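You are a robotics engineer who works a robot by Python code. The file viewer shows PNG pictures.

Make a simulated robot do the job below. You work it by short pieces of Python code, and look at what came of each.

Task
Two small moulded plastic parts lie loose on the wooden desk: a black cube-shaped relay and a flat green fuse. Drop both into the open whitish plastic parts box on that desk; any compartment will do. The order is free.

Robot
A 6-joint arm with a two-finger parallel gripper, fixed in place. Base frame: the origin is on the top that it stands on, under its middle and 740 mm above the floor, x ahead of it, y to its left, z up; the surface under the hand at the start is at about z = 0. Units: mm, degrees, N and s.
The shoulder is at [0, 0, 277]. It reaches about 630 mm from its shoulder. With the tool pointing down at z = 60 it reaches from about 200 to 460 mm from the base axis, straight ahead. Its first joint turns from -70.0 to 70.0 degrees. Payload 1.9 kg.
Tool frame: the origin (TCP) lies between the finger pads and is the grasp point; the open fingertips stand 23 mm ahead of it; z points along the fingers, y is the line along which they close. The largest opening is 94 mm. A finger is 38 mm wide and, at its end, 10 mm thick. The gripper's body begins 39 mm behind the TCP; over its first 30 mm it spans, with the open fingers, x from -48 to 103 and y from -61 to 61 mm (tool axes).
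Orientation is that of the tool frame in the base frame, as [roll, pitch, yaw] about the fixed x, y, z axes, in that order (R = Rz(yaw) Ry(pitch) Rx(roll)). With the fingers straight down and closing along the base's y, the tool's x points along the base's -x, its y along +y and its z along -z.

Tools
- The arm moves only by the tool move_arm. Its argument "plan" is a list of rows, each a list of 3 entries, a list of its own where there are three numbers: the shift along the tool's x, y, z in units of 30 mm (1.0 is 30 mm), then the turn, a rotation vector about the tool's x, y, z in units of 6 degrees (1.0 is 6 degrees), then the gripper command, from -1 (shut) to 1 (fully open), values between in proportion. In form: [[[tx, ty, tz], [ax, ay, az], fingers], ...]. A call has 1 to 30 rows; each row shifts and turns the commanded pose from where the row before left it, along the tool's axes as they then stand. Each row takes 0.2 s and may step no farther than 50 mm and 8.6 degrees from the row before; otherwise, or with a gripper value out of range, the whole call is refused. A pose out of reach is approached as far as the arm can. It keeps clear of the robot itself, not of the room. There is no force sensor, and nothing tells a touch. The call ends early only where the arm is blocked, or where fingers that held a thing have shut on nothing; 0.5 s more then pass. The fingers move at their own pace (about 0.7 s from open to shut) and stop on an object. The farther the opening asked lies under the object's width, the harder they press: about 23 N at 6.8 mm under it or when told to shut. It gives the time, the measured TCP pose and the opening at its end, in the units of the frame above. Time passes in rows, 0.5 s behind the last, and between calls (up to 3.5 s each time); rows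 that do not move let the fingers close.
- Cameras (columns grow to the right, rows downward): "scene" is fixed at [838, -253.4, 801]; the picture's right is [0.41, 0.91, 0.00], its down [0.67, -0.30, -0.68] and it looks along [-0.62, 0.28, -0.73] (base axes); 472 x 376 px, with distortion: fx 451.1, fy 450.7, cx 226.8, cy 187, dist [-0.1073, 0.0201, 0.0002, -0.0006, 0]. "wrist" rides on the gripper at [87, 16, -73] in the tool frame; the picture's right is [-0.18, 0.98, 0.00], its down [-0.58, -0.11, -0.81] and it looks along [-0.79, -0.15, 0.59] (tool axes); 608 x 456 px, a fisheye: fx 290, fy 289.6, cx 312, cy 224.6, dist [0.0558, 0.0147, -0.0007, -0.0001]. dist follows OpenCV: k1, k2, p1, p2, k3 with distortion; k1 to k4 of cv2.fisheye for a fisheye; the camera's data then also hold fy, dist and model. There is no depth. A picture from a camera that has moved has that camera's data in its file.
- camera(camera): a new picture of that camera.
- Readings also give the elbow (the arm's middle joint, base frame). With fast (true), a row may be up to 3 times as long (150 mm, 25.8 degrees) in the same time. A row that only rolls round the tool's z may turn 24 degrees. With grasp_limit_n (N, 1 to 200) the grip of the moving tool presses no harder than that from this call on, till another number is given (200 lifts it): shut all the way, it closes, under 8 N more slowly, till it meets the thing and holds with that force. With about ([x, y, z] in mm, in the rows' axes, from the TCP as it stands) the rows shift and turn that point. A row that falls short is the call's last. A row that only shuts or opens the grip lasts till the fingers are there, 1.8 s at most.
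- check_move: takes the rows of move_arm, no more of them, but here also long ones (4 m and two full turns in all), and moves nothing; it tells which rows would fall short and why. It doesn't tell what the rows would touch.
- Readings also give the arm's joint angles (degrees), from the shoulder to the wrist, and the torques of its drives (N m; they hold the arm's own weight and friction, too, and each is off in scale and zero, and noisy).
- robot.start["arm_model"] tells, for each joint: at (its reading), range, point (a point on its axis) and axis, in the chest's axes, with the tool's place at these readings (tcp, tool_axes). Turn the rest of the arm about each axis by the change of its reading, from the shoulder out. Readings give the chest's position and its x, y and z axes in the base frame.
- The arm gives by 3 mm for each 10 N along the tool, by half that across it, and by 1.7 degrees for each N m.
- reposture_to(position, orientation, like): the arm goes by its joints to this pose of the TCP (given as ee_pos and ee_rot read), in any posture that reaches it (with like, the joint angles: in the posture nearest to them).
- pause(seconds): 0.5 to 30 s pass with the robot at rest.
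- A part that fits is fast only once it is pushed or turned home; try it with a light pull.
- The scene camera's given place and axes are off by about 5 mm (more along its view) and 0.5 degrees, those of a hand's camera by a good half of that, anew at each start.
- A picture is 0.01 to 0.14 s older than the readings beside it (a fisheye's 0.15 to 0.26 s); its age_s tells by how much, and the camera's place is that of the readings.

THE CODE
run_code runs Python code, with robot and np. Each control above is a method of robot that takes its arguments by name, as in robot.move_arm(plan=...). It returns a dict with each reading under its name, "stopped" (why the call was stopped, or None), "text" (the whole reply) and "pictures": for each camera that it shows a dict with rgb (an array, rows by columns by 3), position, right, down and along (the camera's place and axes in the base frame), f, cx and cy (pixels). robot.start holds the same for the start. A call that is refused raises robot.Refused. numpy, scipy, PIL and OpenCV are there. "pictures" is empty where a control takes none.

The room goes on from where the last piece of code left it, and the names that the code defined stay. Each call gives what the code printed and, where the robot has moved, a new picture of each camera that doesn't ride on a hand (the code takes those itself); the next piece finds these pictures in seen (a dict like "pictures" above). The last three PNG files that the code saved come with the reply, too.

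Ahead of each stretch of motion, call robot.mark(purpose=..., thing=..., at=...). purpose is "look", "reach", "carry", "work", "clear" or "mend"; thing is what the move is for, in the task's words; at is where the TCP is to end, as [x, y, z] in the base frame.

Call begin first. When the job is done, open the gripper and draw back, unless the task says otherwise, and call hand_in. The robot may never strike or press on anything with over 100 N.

Request:
begin()

```text
The code runs in /workdir/runs/start0.
time: 0.0
ee_pos: [196.7, -285.9, 271.8]
ee_rot: [180.0, 0.0, 179.9]
gripper_width: 94.1
joint angles: [55.6, 29.8, 0.0, 81.2, -23.4, 81.7, -79.0]
joint torques: [-0.22, -7.29, -0.59, -2.69, -0.1, 0.06, 0.04]
elbow: [83.1, -121.5, 489.9]
chest position: [0.5, -0.1, 276.4]
chest axes: [[1.0, 0.0, 0.0], [0.0, 1.0, 0.0], [0.0, 0.0, 1.0]]
at 0 s; pictures: scene
```

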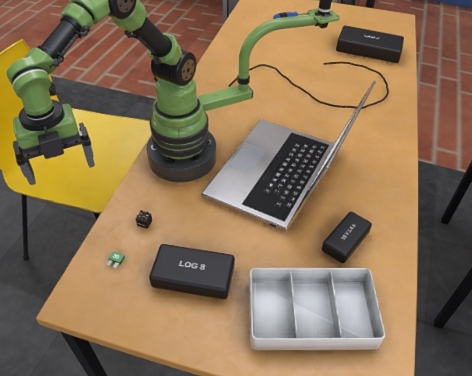

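```python
import pprint, cv2
from PIL import Image
s=robot.start
pprint.pprint({k:v for k,v in s.items() if k!='pictures'})
for k,p in s['pictures'].items():
    print(k,{a:b for a,b in p.items() if a!='rgb'})
sc=s['pictures']['scene']
Image.fromarray(sc['rgb']).resize((1416,1128),Image.BICUBIC).save('scene.png')
r=robot.camera(camera='wrist')
w=r['pictures']['wrist']
print({a:b for a,b in w.items() if a!='rgb'})
Image.fromarray(w['rgb']).resize((1216,912),Image.BICUBIC).save('wrist.png')
Image.fromarray(sc['rgb'][190:290,85:185]).resize((1000,1000),Image.BICUBIC).save('crop.png')
```

```text
{'arm_model': {'at': [55.57, 29.8, 0.0, 81.22, -23.38, 81.68, -78.95],
               'axis': [[0.0, 0.0, -1.0],
                        [0.8249, 0.5653, 0.0],
                        [0.0, 0.0, 0.0],
                        [0.8249, 0.5653, 0.0],
                        [0.5277, -0.77, -0.3587],
                        [0.8499, 0.1659, -0.5002],
                        [0.0, 0.0, -1.0]],
               'point': [[0.0, 0.0, -107.0],
                         [0.0, 0.0, 0.0],
                         [21.7, -31.7, 67.1],
                         [84.3, -123.0, 211.5],
                         [123.4, -180.1, 210.9],
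                         [196.1, -286.1, 161.6],
                         [196.1, -286.1, 101.6]],
               'range': [[-68.0, 68.0],
                         [-84.0, 118.0],
                         [0.0, 0.0],
                         [2.0, 147.0],
                         [-164.0, 164.0],
                         [-164.0, 164.0],
                         [-172.0, 172.0]],
               'slides': [False, False, False, False, False, False, False],
               'tcp': [196.1, -286.1, -5.4],
               'tool_axes': [[-1.0, 0.0, 0.0],
                             [0.0, 1.0, 0.0],
                             [0.0, 0.0, -1.0]]},
 'chest axes': [[1.0, 0.0, 0.0], [0.0, 1.0, 0.0], [0.0, 0.0, 1.0]],
 'chest position': [0.5, -0.1, 276.4],
 'ee_pos': [196.7, -285.9, 271.8],
 'ee_rot': [180.0, 0.0, 179.9],
 'elbow': [83.1, -121.5, 489.9],
 'gripper_width': 94.1,
 'joint angles': [55.6, 29.8, 0.0, 81.2, -23.4, 81.7, -79.0],
 'joint torques': [-0.22, -7.29, -0.59, -2.69, -0.1, 0.06, 0.04],
 'stopped': None,
 'text': 'time: 0.0\n'
         'ee_pos: [196.7, -285.9, 271.8]\n'
         'ee_rot: [180.0, 0.0, 179.9]\n'
         'gripper_width: 94.1\n'
         'joint angles: [55.6, 29.8, 0.0, 81.2, -23.4, 81.7, -79.0]\n'
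         'joint torques: [-0.22, -7.29, -0.59, -2.69, -0.1, 0.06, 0.04]\n'
         'elbow: [83.1, -121.5, 489.9]\n'
         'chest position: [0.5, -0.1, 276.4]\n'
         'chest axes: [[1.0, 0.0, 0.0], [0.0, 1.0, 0.0], [0.0, 0.0, 1.0]]',
 'time': 0.0}
scene {'position': array([ 838. , -253.4,  801. ]), 'right': array([0.4146, 0.91  , 0.    ]), 'down': array([ 0.6662, -0.3035, -0.6813]), 'along': array([-0.6199,  0.2825, -0.7321]), 'f': 451.1, 'cx': 226.8, 'cy': 187.0, 'fy': 450.7, 'dist': array([-0.1073,  0.0201,  0.0002, -0.0006,  0.    ]), 'model': 'radial', 'age_s': 0.06}
wrist {'position': array([ 109.6, -270.6,  345.2]), 'right': array([0.1839, 0.9829, 0.0011]), 'down': array([ 0.5815, -0.1097,  0.8061]), 'along': array([ 0.7925, -0.1476, -0.5918]), 'f': 290.0, 'cx': 312.0, 'cy': 224.6, 'fy': 289.6, 'dist': array([ 0.0558,  0.0147, -0.0007, -0.0001]), 'model': 'fisheye', 'age_s': 0.169}
{'position': array([ 109.6, -270.6,  345.2]), 'right': array([0.1839, 0.9829, 0.0011]), 'down': array([ 0.5815, -0.1097,  0.8061]), 'along': array([ 0.7925, -0.1476, -0.5918]), 'f': 290.0, 'cx': 312.0, 'cy': 224.6, 'fy': 289.6, 'dist': array([ 0.0558,  0.0147, -0.0007, -0.0001]), 'model': 'fisheye', 'age_s': 0.169}
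at 0 s; pictures: scene.png, wrist.png, crop.png
```

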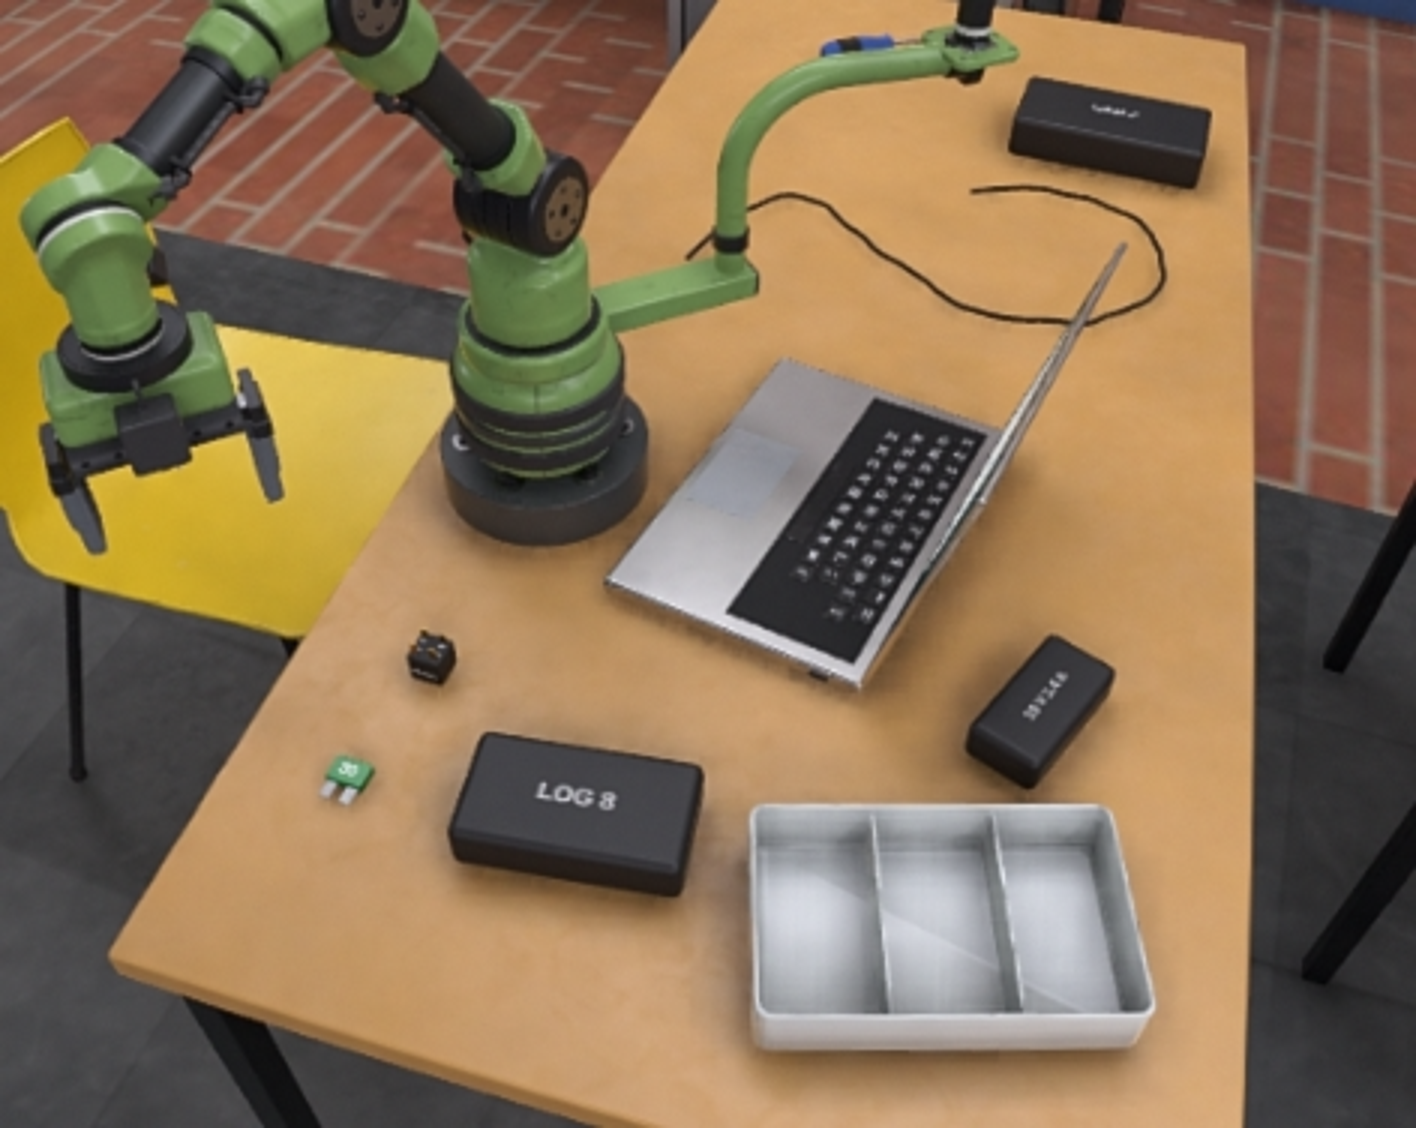

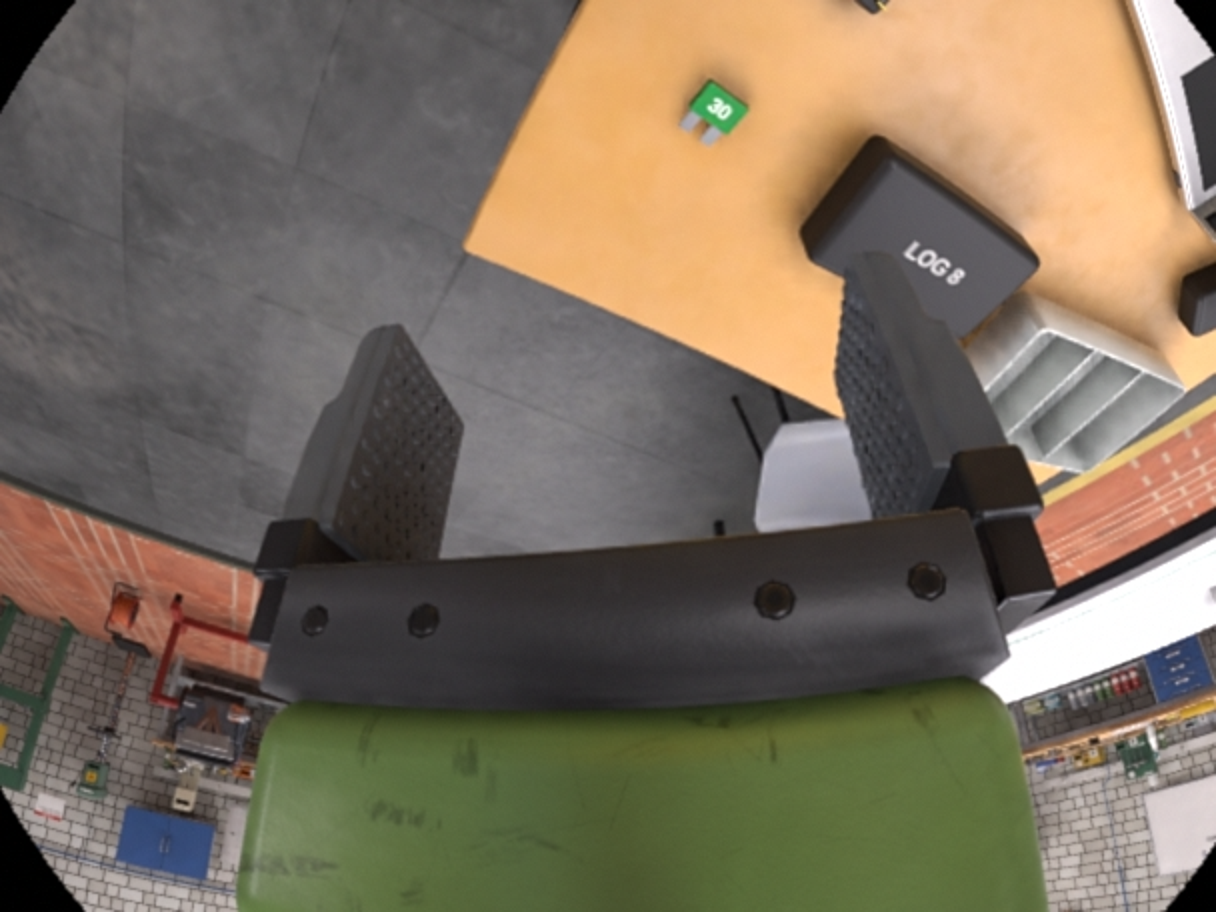

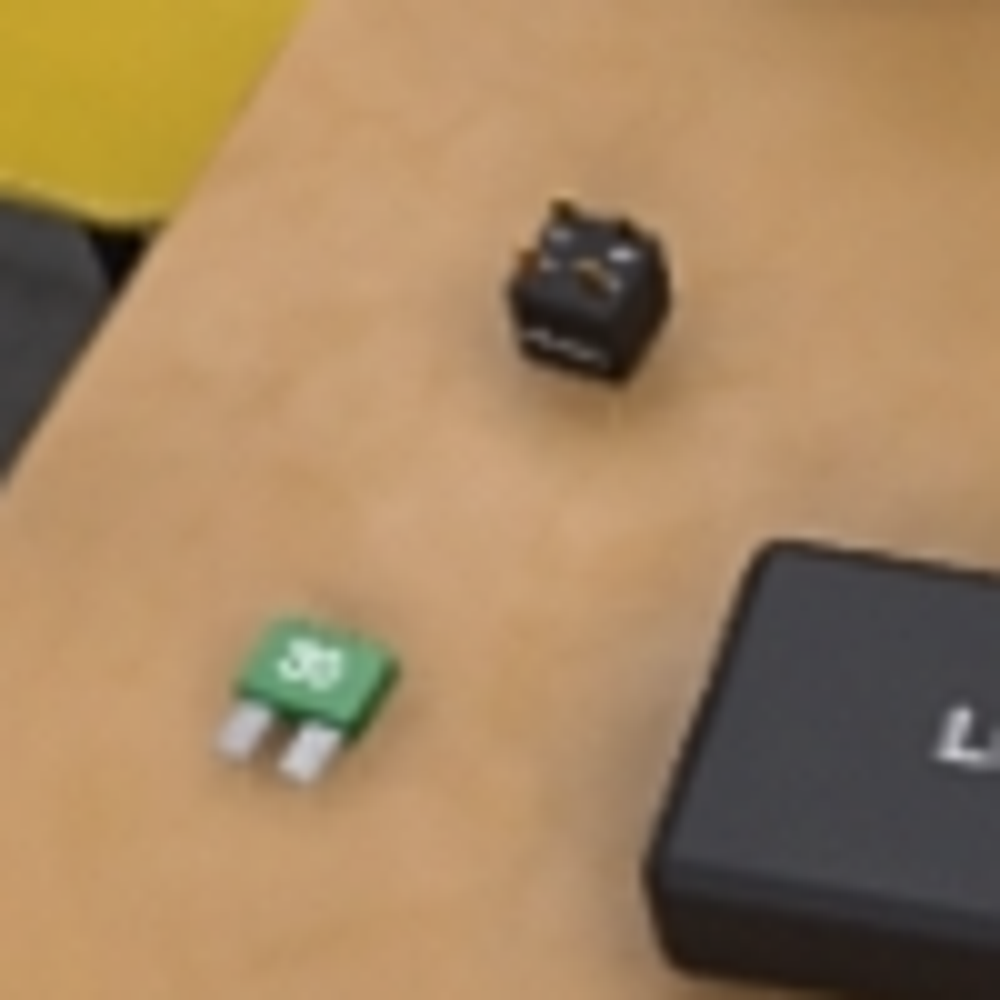

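```python
from scipy.spatial.transform import Rotation as Rot
def K(p): return np.array([[p['f'],0,p['cx']],[0,p['fy'],p['cy']],[0,0,1.]])
def ray(p,u,v):
    pt=np.array([[[u,v]]],float)
    if p['model']=='fisheye': n=cv2.fisheye.undistortPoints(pt,K(p),np.array(p['dist'],float))[0,0]
    else: n=cv2.undistortPoints(pt,K(p),np.array(p['dist'],float))[0,0]
    d=n[0]*p['right']+n[1]*p['down']+p['along']
    return d/np.linalg.norm(d)
def hit(p,u,v,z=0):
    d=ray(p,u,v); return p['position']+d*(z-p['position'][2])/d[2]
def proj(p,X):
    X=np.atleast_2d(np.array(X,float))-p['position']
    C=np.stack([X@p['right'],X@p['down'],X@p['along']],1)
    if p['model']=='fisheye': o,_=cv2.fisheye.projectPoints(C[None],np.zeros(3),np.zeros(3),K(p),np.array(p['dist'],float))
    else: o,_=cv2.projectPoints(C,np.zeros(3),np.zeros(3),K(p),np.array(p['dist'],float))
    return o.reshape(-1,2)
def tri(obs):
    A=np.zeros((3,3));b=np.zeros(3)
    for p,u,v in obs:
        d=ray(p,u,v);M=np.eye(3)-np.outer(d,d);A+=M;b+=M@p['position']
    X=np.linalg.solve(A,b)
    return X.round(1),[round(float(np.linalg.norm(np.cross(X-p['position'],ray(p,u,v)))),1) for p,u,v in obs]
def ortho(p,x0,x1,y0,y1,z,s=4):
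    xs=np.arange(x1,x0,-1/s);ys=np.arange(y1,y0,-1/s)
    XX,YY=np.meshgrid(xs,ys,indexing='ij')
    uv=proj(p,np.stack([XX.ravel(),YY.ravel(),np.full(XX.size,z)],1)).astype(np.float32)
    im=cv2.remap(p['rgb'],uv[:,0].reshape(XX.shape),uv[:,1].reshape(XX.shape),cv2.INTER_CUBIC)
    im=np.ascontiguousarray(im)
    g=50 if (x1-x0)>200 else 10
    ov=im.copy()
    for x in range(int(np.ceil(x0/g))*g,int(x1),g):
        cv2.line(ov,(0,int((x1-x)*s)),(im.shape[1],int((x1-x)*s)),(0,0,255),1);cv2.putText(im,str(x),(0,int((x1-x)*s)-2),0,0.4,(255,0,0),1)
    for y in range(int(np.ceil(y0/g))*g,int(y1),g):
        cv2.line(ov,(int((y1-y)*s),0),(int((y1-y)*s),im.shape[0]),(0,0,255),1);cv2.putText(im,str(y),(int((y1-y)*s)+2,12),0,0.4,(255,0,0),1)
    return cv2.addWeighted(im,0.75,ov,0.25,0)
w0=w; sc0=sc
S=lambda u,v:((u+.5)/3-.5,(v+.5)/3-.5)
W=lambda u,v:((u+.5)/2-.5,(v+.5)/2-.5)
Cc=lambda u,v:(85+(u+.5)/10-.5,190+(v+.5)/10-.5)
print('fuse',tri([(sc,*Cc(312,665)),(w,*W(719,108))]), hit(sc,*Cc(312,665),9),hit(w,*W(719,108),9))
print('desk corner',tri([(sc,*S(110,957)),(w,*W(465,248))]))
print('relay',hit(sc,*Cc(585,275),28))
for n,(u,v) in dict(FL=(752,806),FR=(1112,806),NR=(1157,1016),NL=(755,1016)).items():
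    print(n,[hit(sc,*S(u,v),z).round() for z in (40,50,60)])
print('bottom',hit(sc,*S(757,1050)),hit(sc,*S(1140,1048)))
print('box rim', tri([(sc,*S(755,808)),(w,*W(1045,330))]), tri([(sc,*S(1108,808)),(w,*W(1183,390))]), tri([(sc,*S(1153,1013)),(w,*W(1082,472))]))
for (u,v) in [(484,730),(706,765),(686,868),(447,830)]: print('log',hit(sc,*S(u,v),35).round())
for (u,v) in [(455,860),(682,897)]: print('logb',hit(sc,*S(u,v),0).round())
for (u,v) in [(607,583),(860,688),(783,360)]: print('laptop',hit(sc,*S(u,v),10).round())
Image.fromarray(ortho(sc,0,600,-350,250,0,s=1.6)).save('o1.png')
Image.fromarray(ortho(w,80,280,-280,-80,9,s=4)).save('o2.png')
Image.fromarray(ortho(sc,80,280,-280,-80,9,s=4)).save('o3.png')
```

```text
fuse (array([ 245.6, -241.6,    1.2]), [2.6, 2.6]) [ 251.70514353 -244.25565019    9.        ] [ 242.44202588 -239.68240452    9.        ]
desk corner (array([ 319.2, -428.7,   -9.9]), [1.0, 1.0])
relay [ 189.36374926 -161.36494039   28.        ]
FL [array([413.,  -9.,  40.]), array([419., -12.,  50.]), array([424., -15.,  60.])]
FR [array([515., 209.,  40.]), array([519., 203.,  50.]), array([523., 197.,  60.])]
NR [array([649., 145.,  40.]), array([651., 140.,  50.]), array([654., 135.,  60.])]
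NL [array([545., -72.,  40.]), array([549., -75.,  50.]), array([553., -77.,  60.])]
bottom [550.36744187 -71.39148325   0.        ] [651.08170486 143.49207781   0.        ]
box rim (array([415.4,  -3.5,  46. ]), [6.1, 6.1]) (array([513.5, 208.4,  45.1]), [5.4, 5.4]) (array([645.2, 146. ,  45.8]), [4.7, 4.7])
log [ 278. -149.   35.]
log [368. -21.  35.]
log [435. -66.  35.]
log [ 345. -198.   35.]
logb [ 347. -197.    0.]
logb [435. -69.   0.]
laptop [165. -11.  10.]
laptop [338. 119.  10.]
laptop [-26. 244.  10.]
at 0 s; pictures: o1.png, o2.png, o3.png
```

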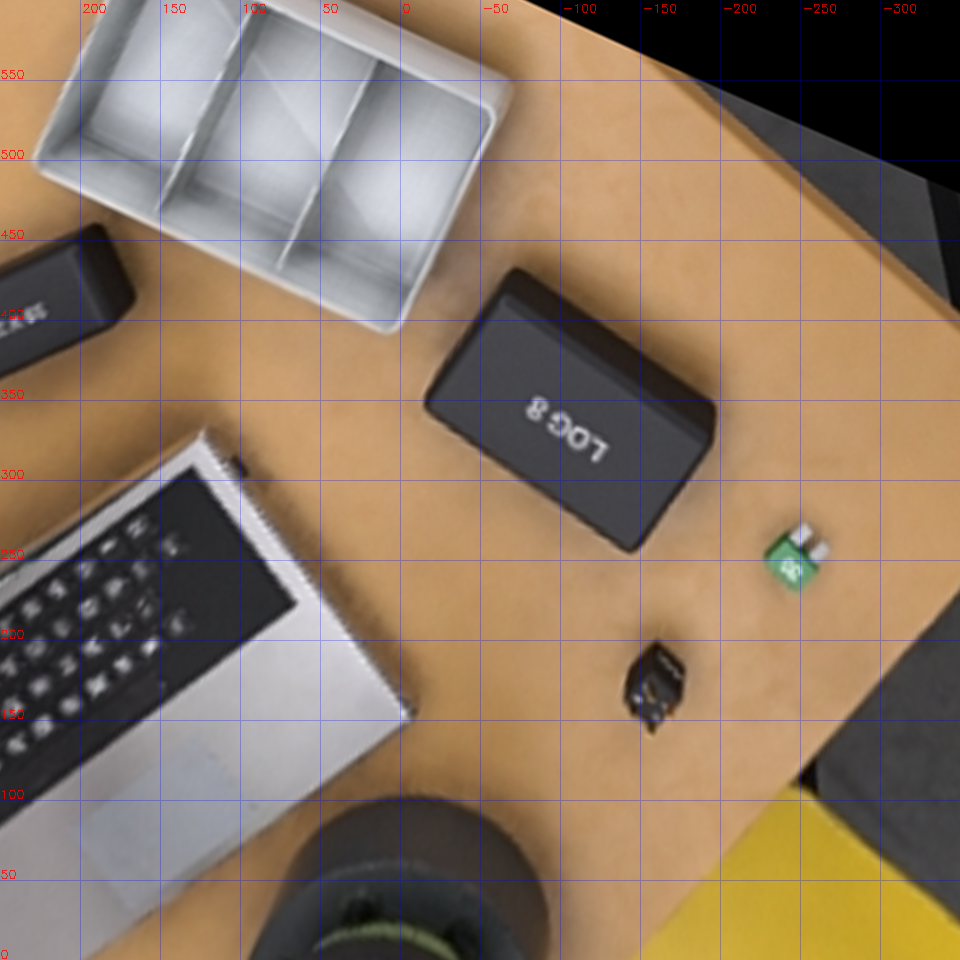

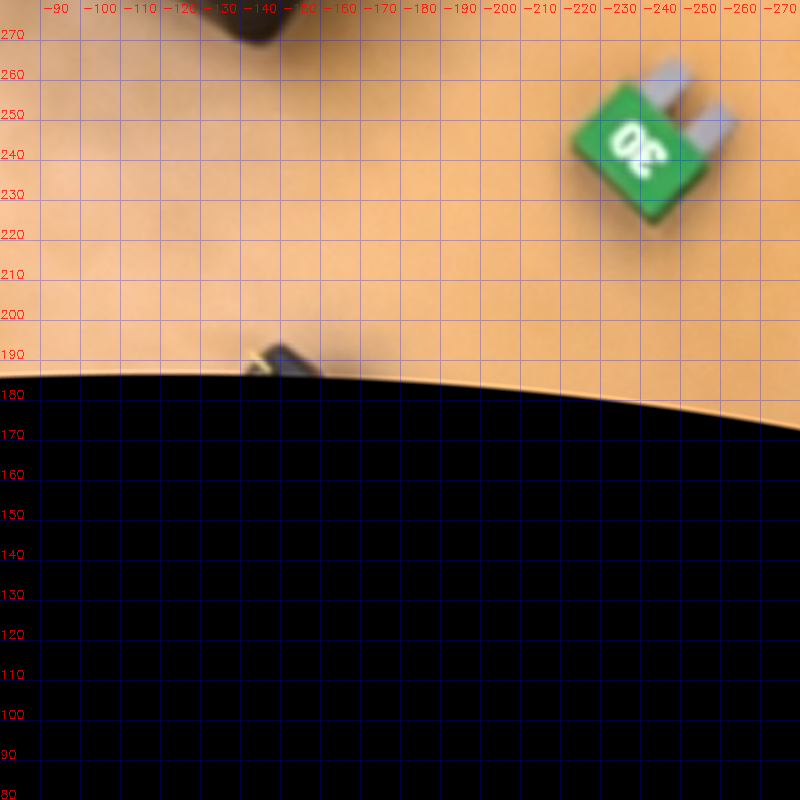

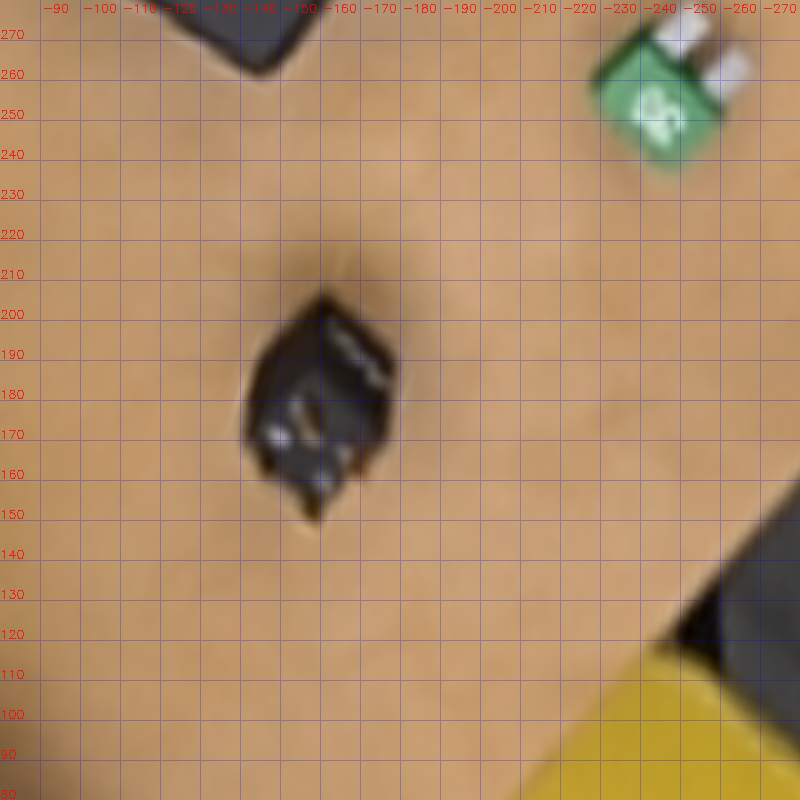

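```python
from scipy.spatial.transform import Slerp
from scipy.interpolate import CubicSpline, PchipInterpolator
R0=Rot.from_matrix(np.diag([-1.,1,-1]))
def ori(yaw,tilt=0): return Rot.from_euler('z',yaw,degrees=True)*Rot.from_euler('y',-tilt,degrees=True)*R0
st=dict(p=np.array(s['ee_pos'],float),R=Rot.from_euler('xyz',s['ee_rot'],degrees=True))
def G(mm): return float(np.clip(mm/47-1,-1,1))
def rows_from(poses,gs,p=None,R=None):
    p=st['p'] if p is None else p; R=st['R'] if R is None else R
    rows=[]
    for (q,Q),g in zip(poses,gs):
        t=R.inv().apply(q-p)/30; a=(R.inv()*Q).as_rotvec(degrees=True)/6
        rows.append([[round(float(x),4) for x in t],[round(float(x),4) for x in a],round(float(g),4)])
        p,R=q,Q
    return rows
def ease(n):
    t=np.arange(1,n+1)/n
    return t*t*(3-2*t)
def bez(ctrl,n):
    from math import comb
    c=np.array(ctrl,float);m=len(c)-1;u=np.linspace(0,1,400)
    P=sum(comb(m,i)*((1-u)**(m-i)*u**i)[:,None]*c[i] for i in range(m+1))
    L=np.r_[0,np.cumsum(np.linalg.norm(np.diff(P,axis=0),axis=1))]
    e=ease(n)
    return np.stack([np.interp(e*L[-1],L,P[:,k]) for k in range(3)],1),e
def path(ctrl,Rend,n,r0=0.,r1=1.,p=None,R=None):
    p=st['p'] if p is None else p; R=st['R'] if R is None else R
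    P,e=bez([p]+list(ctrl),n)
    sl=Slerp([0,1],Rot.concatenate([R,Rend]))
    f=np.clip((e-r0)/(r1-r0),0,1)
    return [(P[i],sl(f[i])) for i in range(n)]
def go(rows,**k):
    r=robot.move_arm(plan=rows,**k)
    st['p']=np.array(r['ee_pos'],float);st['R']=Rot.from_euler('xyz',r['ee_rot'],degrees=True)
    print(r['text']); print('stopped',r['stopped'], list(r['pictures']))
    return r
ps=path([[240,-246,200],[244,-241,85]],ori(-45),9)
rows1=rows_from(ps,[G(58)]*9)
print(robot.check_move(plan=rows1)['text'])
for tgt,tilt in [([480,3,55],10),([480,3,55],15),([490,-2,55],15),([497,-5,55],20)]:
    pp=[(np.array([244,-241,25.]),ori(-45)),(np.array([260,-230,120.]),ori(-45)),(np.array(tgt)+[-10,0,60.],ori(-26,tilt)),(np.array(tgt,float),ori(-26,tilt)),(np.array(tgt)+[-10,0,60.],ori(-26,tilt)),(np.array([187,-160,110.]),ori(-45)),(np.array([187,-160,28.]),ori(-45))]
    print(tgt,tilt,robot.check_move(plan=rows_from(pp,[0]*len(pp)))['text'])
```

```text
every row is in reach
[480, 3, 55] 10 every row is in reach
[480, 3, 55] 15 every row is in reach
[490, -2, 55] 15 every row is in reach
[497, -5, 55] 20 every row is in reach
at 0 s; pictures: scene
```

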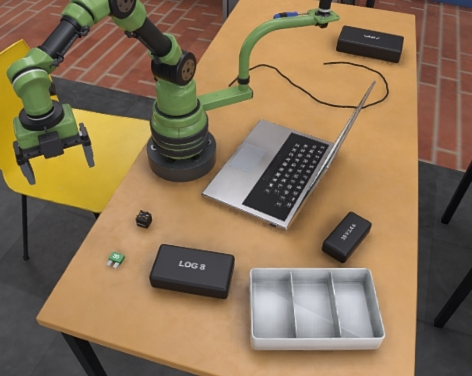

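```python
robot.mark(purpose='reach',thing='flat green fuse',at=[244,-241,25])
r=go(rows1)
w1=robot.camera(camera='wrist')['pictures']['wrist']
sc1=robot.camera(camera='scene')['pictures']['scene']
Image.fromarray(w1['rgb']).resize((1216,912),Image.BICUBIC).save('wrist.png')
Image.fromarray(ortho(w1,195,295,-290,-190,9,s=8)).save('o2.png')
Image.fromarray(sc1['rgb'][150:300,50:200]).resize((1050,1050),Image.BICUBIC).save('crop.png')
```

```text
time: 2.5
ee_pos: [243.1, -241.3, 85.1]
ee_rot: [179.9, -0.3, 135.1]
gripper_width: 58.1
joint angles: [44.9, 52.8, 0.0, 96.6, -9.1, 35.8, -9.2]
joint torques: [-0.31, -8.31, -0.58, -1.49, -0.17, 0.04, 0.02]
elbow: [155.8, -153.1, 412.7]
joints allow a turn about the tool's z of: [180.0, -160.0]
chest position: [0.5, -0.1, 276.4]
chest axes: [[1.0, 0.0, 0.0], [0.0, 1.0, 0.0], [0.0, 0.0, 1.0]]
stopped None []
at 2 s; pictures: scene, wrist.png, o2.png, crop.png
```

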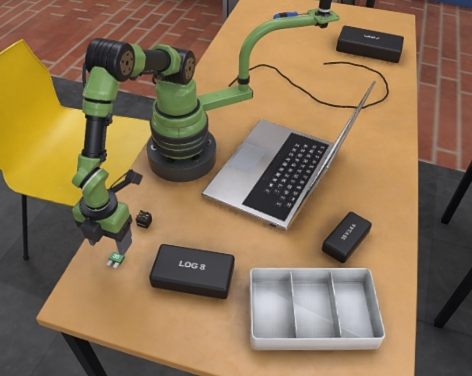

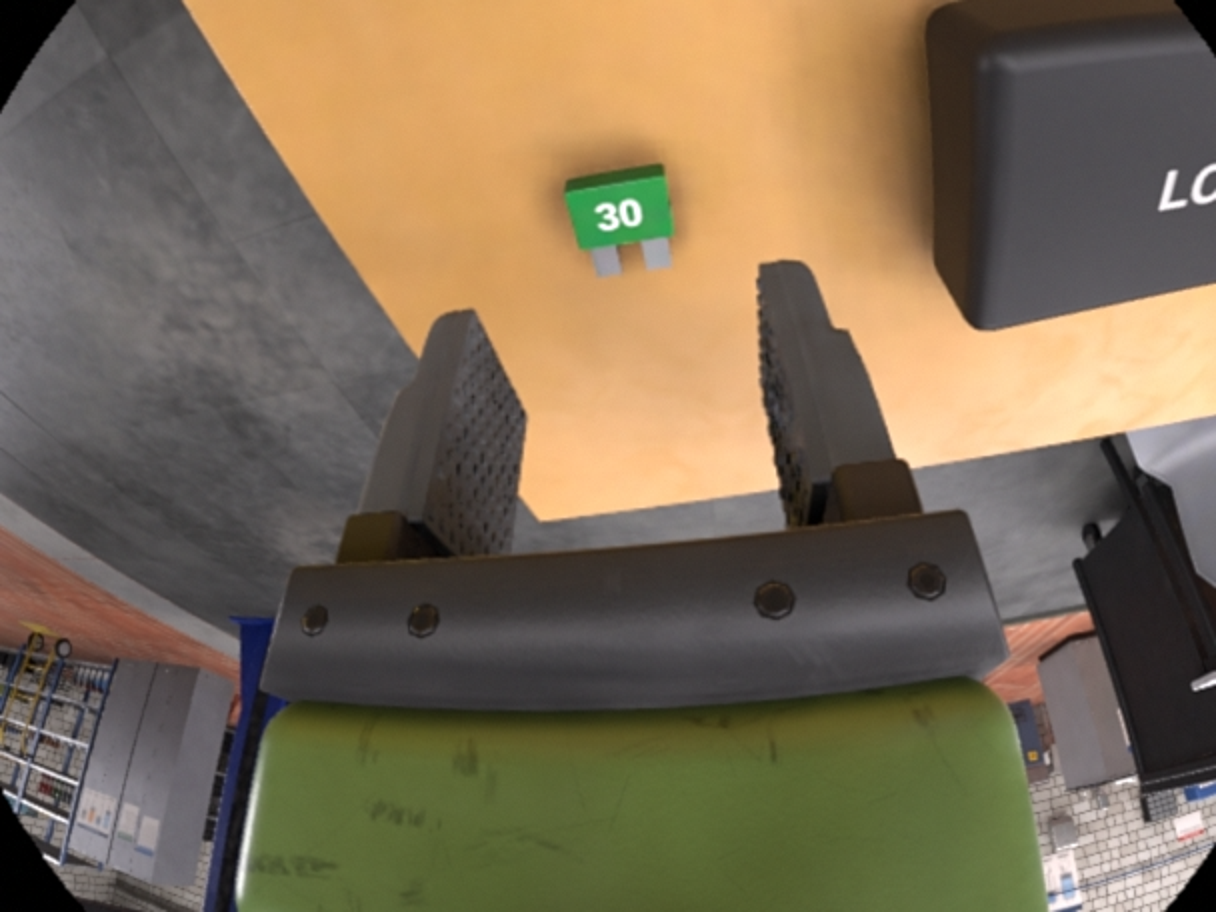

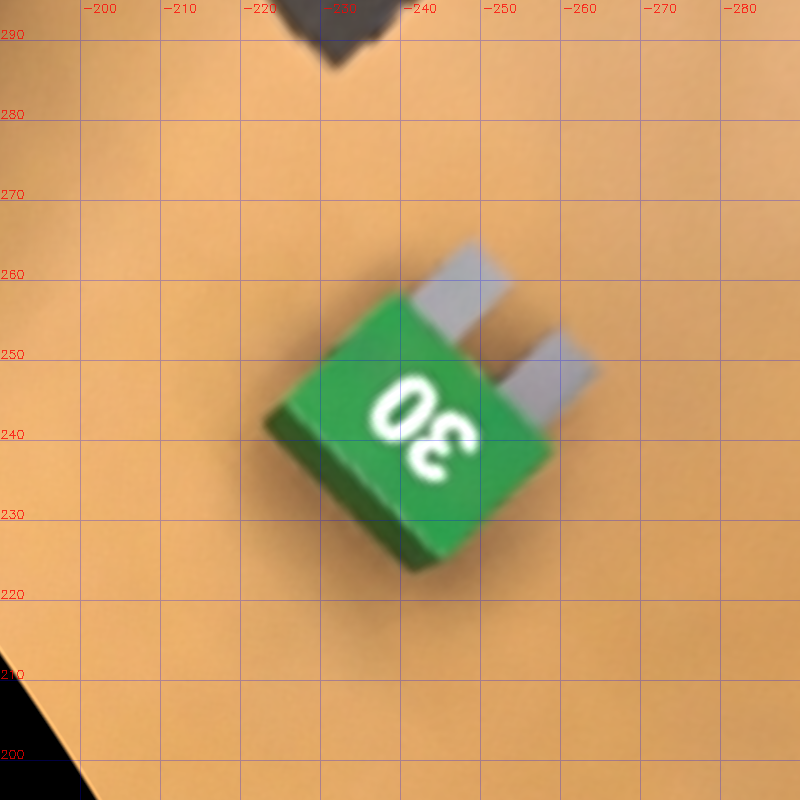

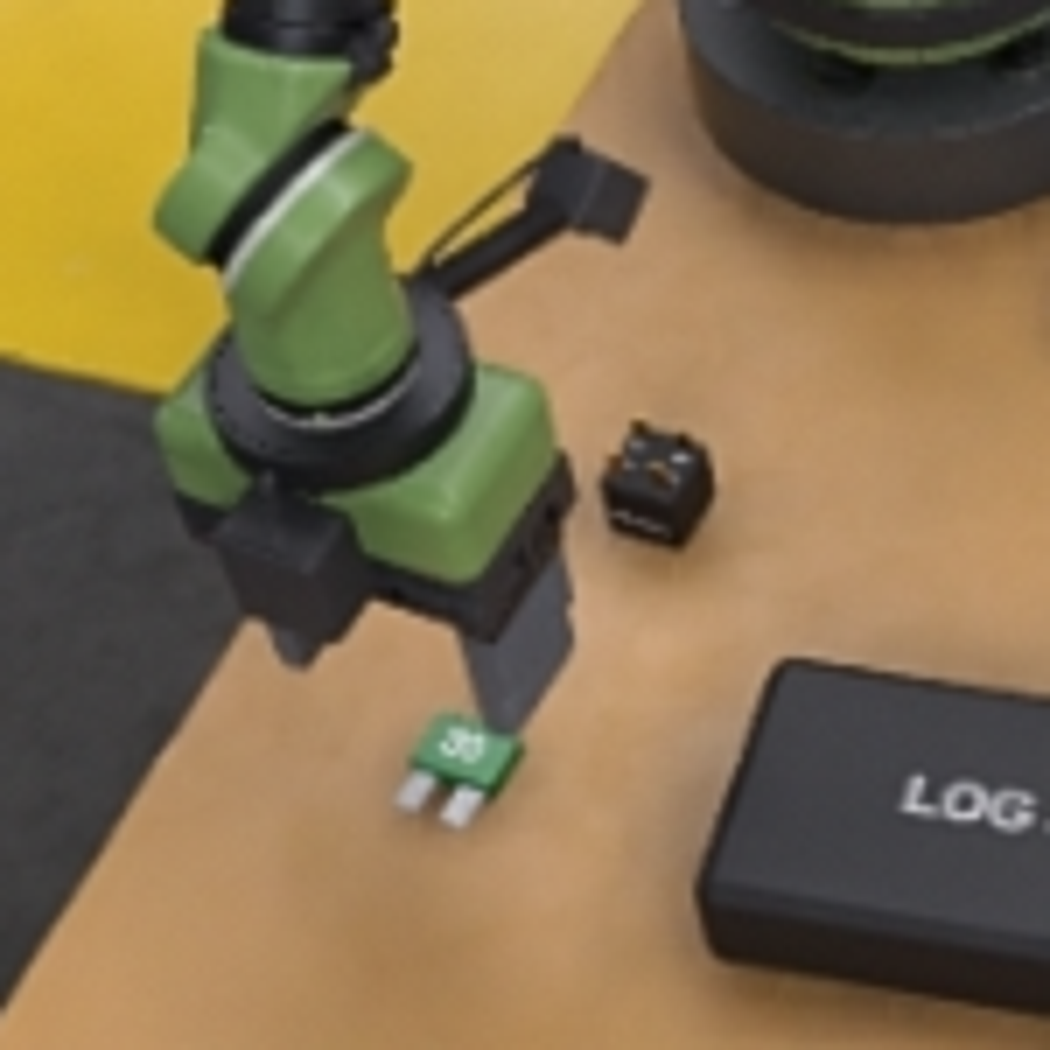

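```python
def T(v): return st['p']+st['R'].apply(np.array(v,float))
im=cv2.resize(w1['rgb'],None,fx=4,fy=4,interpolation=cv2.INTER_CUBIC)
for y in (-29,29):
    for x,z in [(0,23),(5,23),(-5,23),(19,0),(-19,0),(0,0)]:
        u=(proj(w1,T([x,y,z]))[0]+.5)*4
        cv2.circle(im,(int(u[0]),int(u[1])),3,(255,0,0),-1)
Image.fromarray(im[280:1150,650:1900]).save('wrist.png')
print(tri([(w0,*W(719,108)),(w1,*W(619,215))]))
print(tri([(w0,*W(719,108)),(w1,*W(619,215)),(sc,*Cc(312,665))]))
print('corner',tri([(w0,*W(465,248)),(w1,*W(540,521))]),hit(w0,*W(465,248)),hit(w1,*W(540,521)))
for z in (3,6,9):
    c=np.array([hit(w1,*W(u,v),z) for u,v in [(564,194),(665,175),(673,235),(580,250)]])
    print(z,c.mean(0).round(1),np.linalg.norm(c-np.roll(c,1,0),axis=1).round(1),np.degrees(np.arctan2(*(c[1]-c[0]+c[2]-c[3])[[1,0]])),np.degrees(np.arctan2(*(c[2]-c[1]+c[3]-c[0])[[1,0]])))
im=cv2.resize(sc1['rgb'],None,fx=8,fy=8,interpolation=cv2.INTER_CUBIC)
for y in (-29,29,-39,39):
    for x,z in [(0,23)]:
        u=(proj(sc1,T([x,y,z]))[0]+.5)*8
        cv2.circle(im,(int(u[0]),int(u[1])),3,(255,0,0),-1)
u=(proj(sc1,[242,-242.5,8])[0]+.5)*8;cv2.circle(im,(int(u[0]),int(u[1])),3,(255,0,255),-1)
Image.fromarray(im[1600:2300,500:1300]).save('crop.png')
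```

```text
(array([ 240.1, -240.2,   14.5]), [0.1, 0.1])
(array([ 244.9, -242.9,    2.9]), [3.8, 3.0, 2.2])
corner (array([ 311.5, -422.2,    2.2]), [0.5, 0.5]) [ 313.39834562 -423.22681482    0.        ] [ 312.50109317 -425.45627388    0.        ]
3 [ 243.8 -245.3    3. ] [20.3 29.6 20.7 29.2] 45.84724590085616 -45.67674017825317
6 [ 242.8 -243.9    6. ] [19.9 29.  20.3 28.6] 45.84724590085618 -45.676740178253084
9 [ 241.9 -242.4    9. ] [19.5 28.4 19.9 28.1] 45.847245900856194 -45.67674017825317
at 2 s; pictures: wrist.png, crop.png
```

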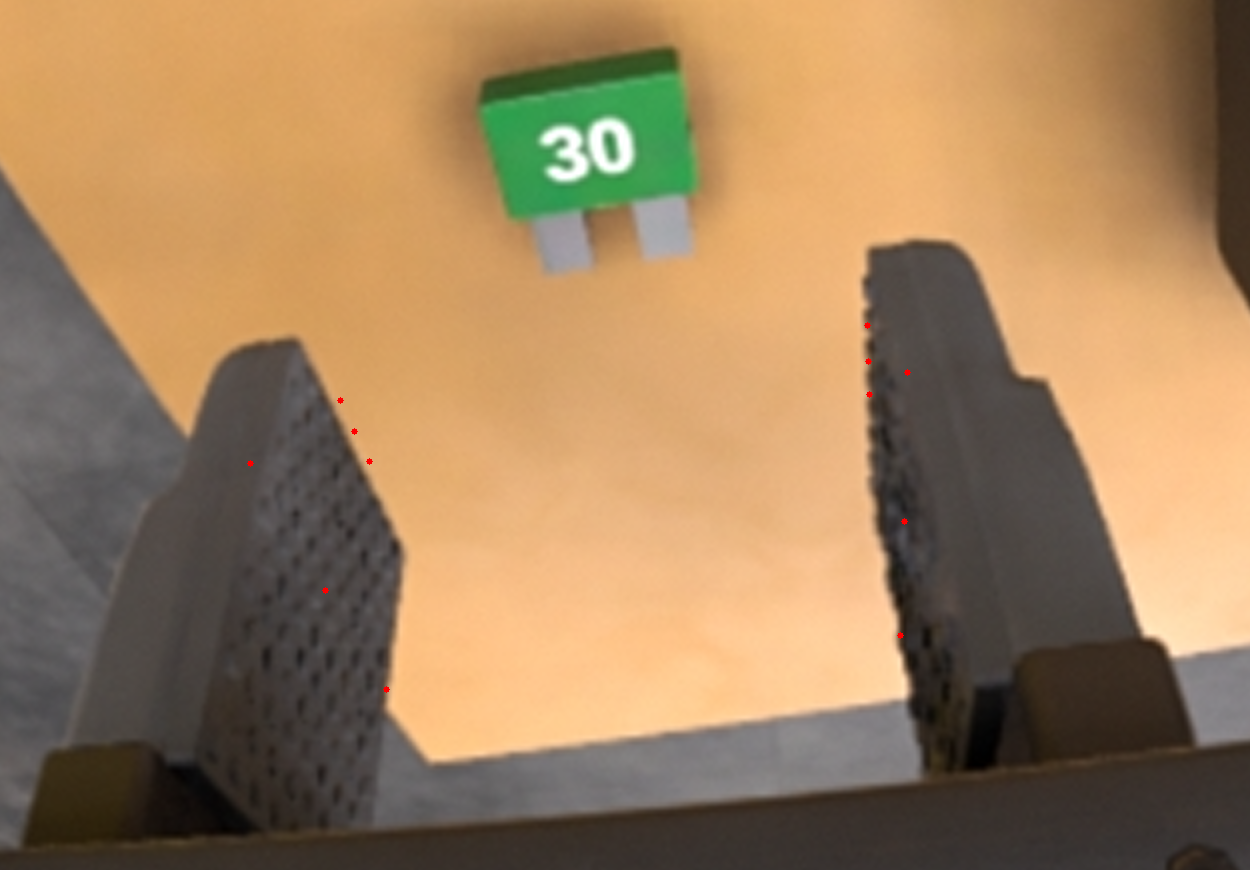

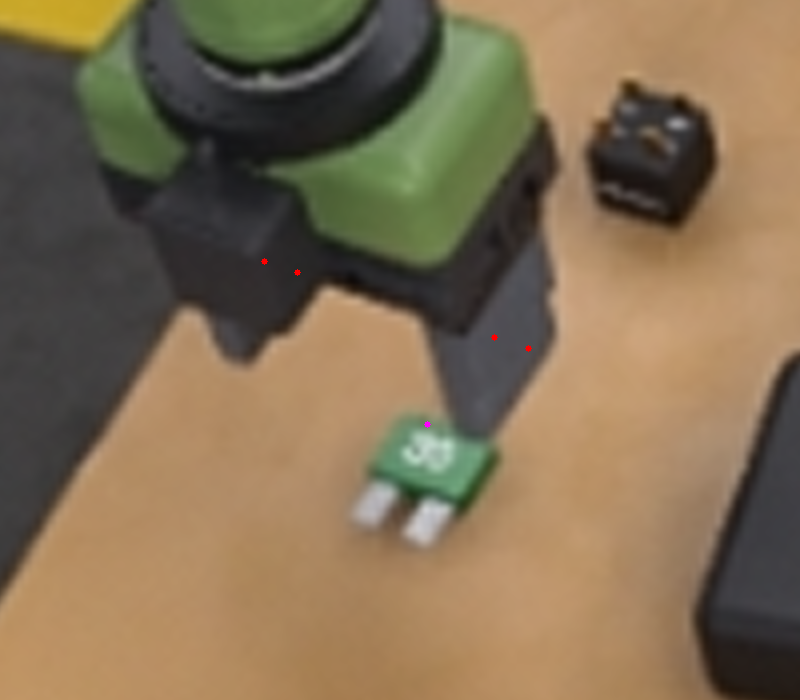

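```python
robot.mark(purpose='reach',thing='flat green fuse',at=[242.5,-243,25])
ps=path([[242.5,-243,55],[242.5,-243,25]],ori(-45),5)
rows=rows_from(ps,[G(50)]*5)+[[[0,0,0],[0,0,0],-1]]
r=go(rows,grasp_limit_n=15)
w2=robot.camera(camera='wrist')['pictures']['wrist']
Image.fromarray(w2['rgb']).resize((1216,912),Image.BICUBIC).save('wrist.png')
```

```text
time: 5.0
ee_pos: [242.4, -242.4, 25.2]
ee_rot: [-179.8, 0.3, 135.0]
gripper_width: 28.6
joint angles: [44.9, 63.6, 0.0, 93.6, -7.2, 25.9, -5.9]
joint torques: [-0.18, -8.51, -0.58, -1.36, -0.05, 0.03, 0.03]
elbow: [170.0, -168.3, 370.3]
joints allow a turn about the tool's z of: [180.0, -160.0]
chest position: [0.5, -0.1, 276.4]
chest axes: [[1.0, 0.0, 0.0], [0.0, 1.0, 0.0], [0.0, 0.0, 1.0]]
stopped None []
at 5 s; pictures: scene, wrist.png
```

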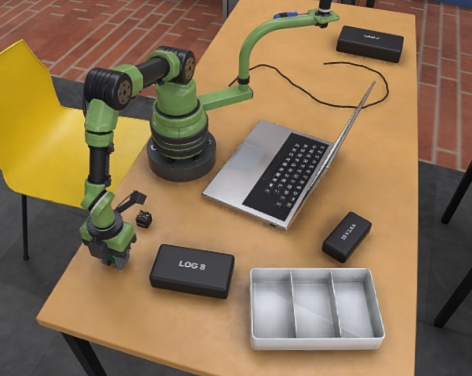

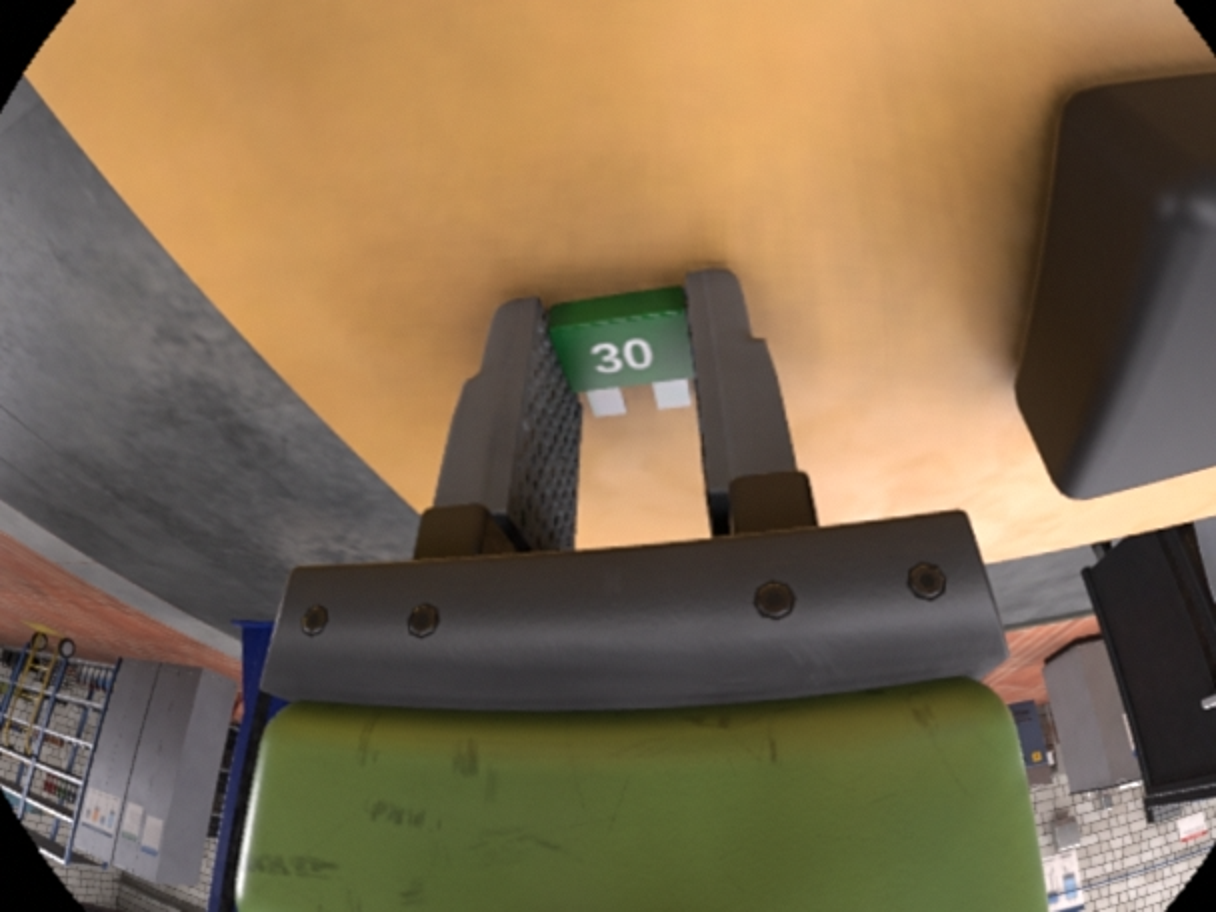

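```python
ps=path([[242.5,-243,150],[330,-170,150],[455,-5,150],[472,4,105]],ori(-26,12),14,r0=0.1)
print(np.array([p for p,_ in ps]).round())
rows=rows_from(ps,[-1]*len(ps))
c=robot.check_move(plan=rows)['text'];print(c)
if 'every row' in c:
    robot.mark(purpose='carry',thing='flat green fuse',at=[480,0,50])
    r=go(rows)
    w3=robot.camera(camera='wrist')['pictures']['wrist']
    sc3=robot.camera(camera='scene')['pictures']['scene']
    Image.fromarray(w3['rgb']).resize((1216,912),Image.BICUBIC).save('wrist.png')
    Image.fromarray(ortho(w3,380,620,-110,130,50,s=4)).save('o2.png')
    Image.fromarray(sc3['rgb'][176:376,200:400]).resize((1000,1000),Image.BICUBIC).save('crop.png')
```

```text
[[ 242. -242.   31.]
 [ 244. -241.   48.]
 [ 249. -237.   72.]
 [ 262. -225.   99.]
 [ 285. -202.  120.]
 [ 312. -174.  133.]
 [ 342. -142.  139.]
 [ 371. -110.  141.]
 [ 398.  -78.  140.]
 [ 423.  -49.  135.]
 [ 444.  -25.  129.]
 [ 460.   -7.  120.]
 [ 469.    2.  110.]
 [ 472.    4.  105.]]
every row is in reach
time: 8.4
ee_pos: [474.8, 5.7, 105.4]
ee_rot: [-180.0, 11.9, 154.0]
gripper_width: 28.3
joint angles: [-2.6, 70.8, 0.0, 45.8, -23.9, 62.1, 15.5]
joint torques: [0.29, -9.93, -0.57, -3.03, -0.17, -0.02, -0.02]
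elbow: [251.0, 11.7, 340.6]
joints allow a turn about the tool's z of: [150.0, -180.0]
chest position: [0.5, -0.1, 276.4]
chest axes: [[1.0, 0.0, 0.0], [0.0, 1.0, 0.0], [0.0, 0.0, 1.0]]
stopped None []
at 8 s; pictures: scene, wrist.png, o2.png, crop.png
```

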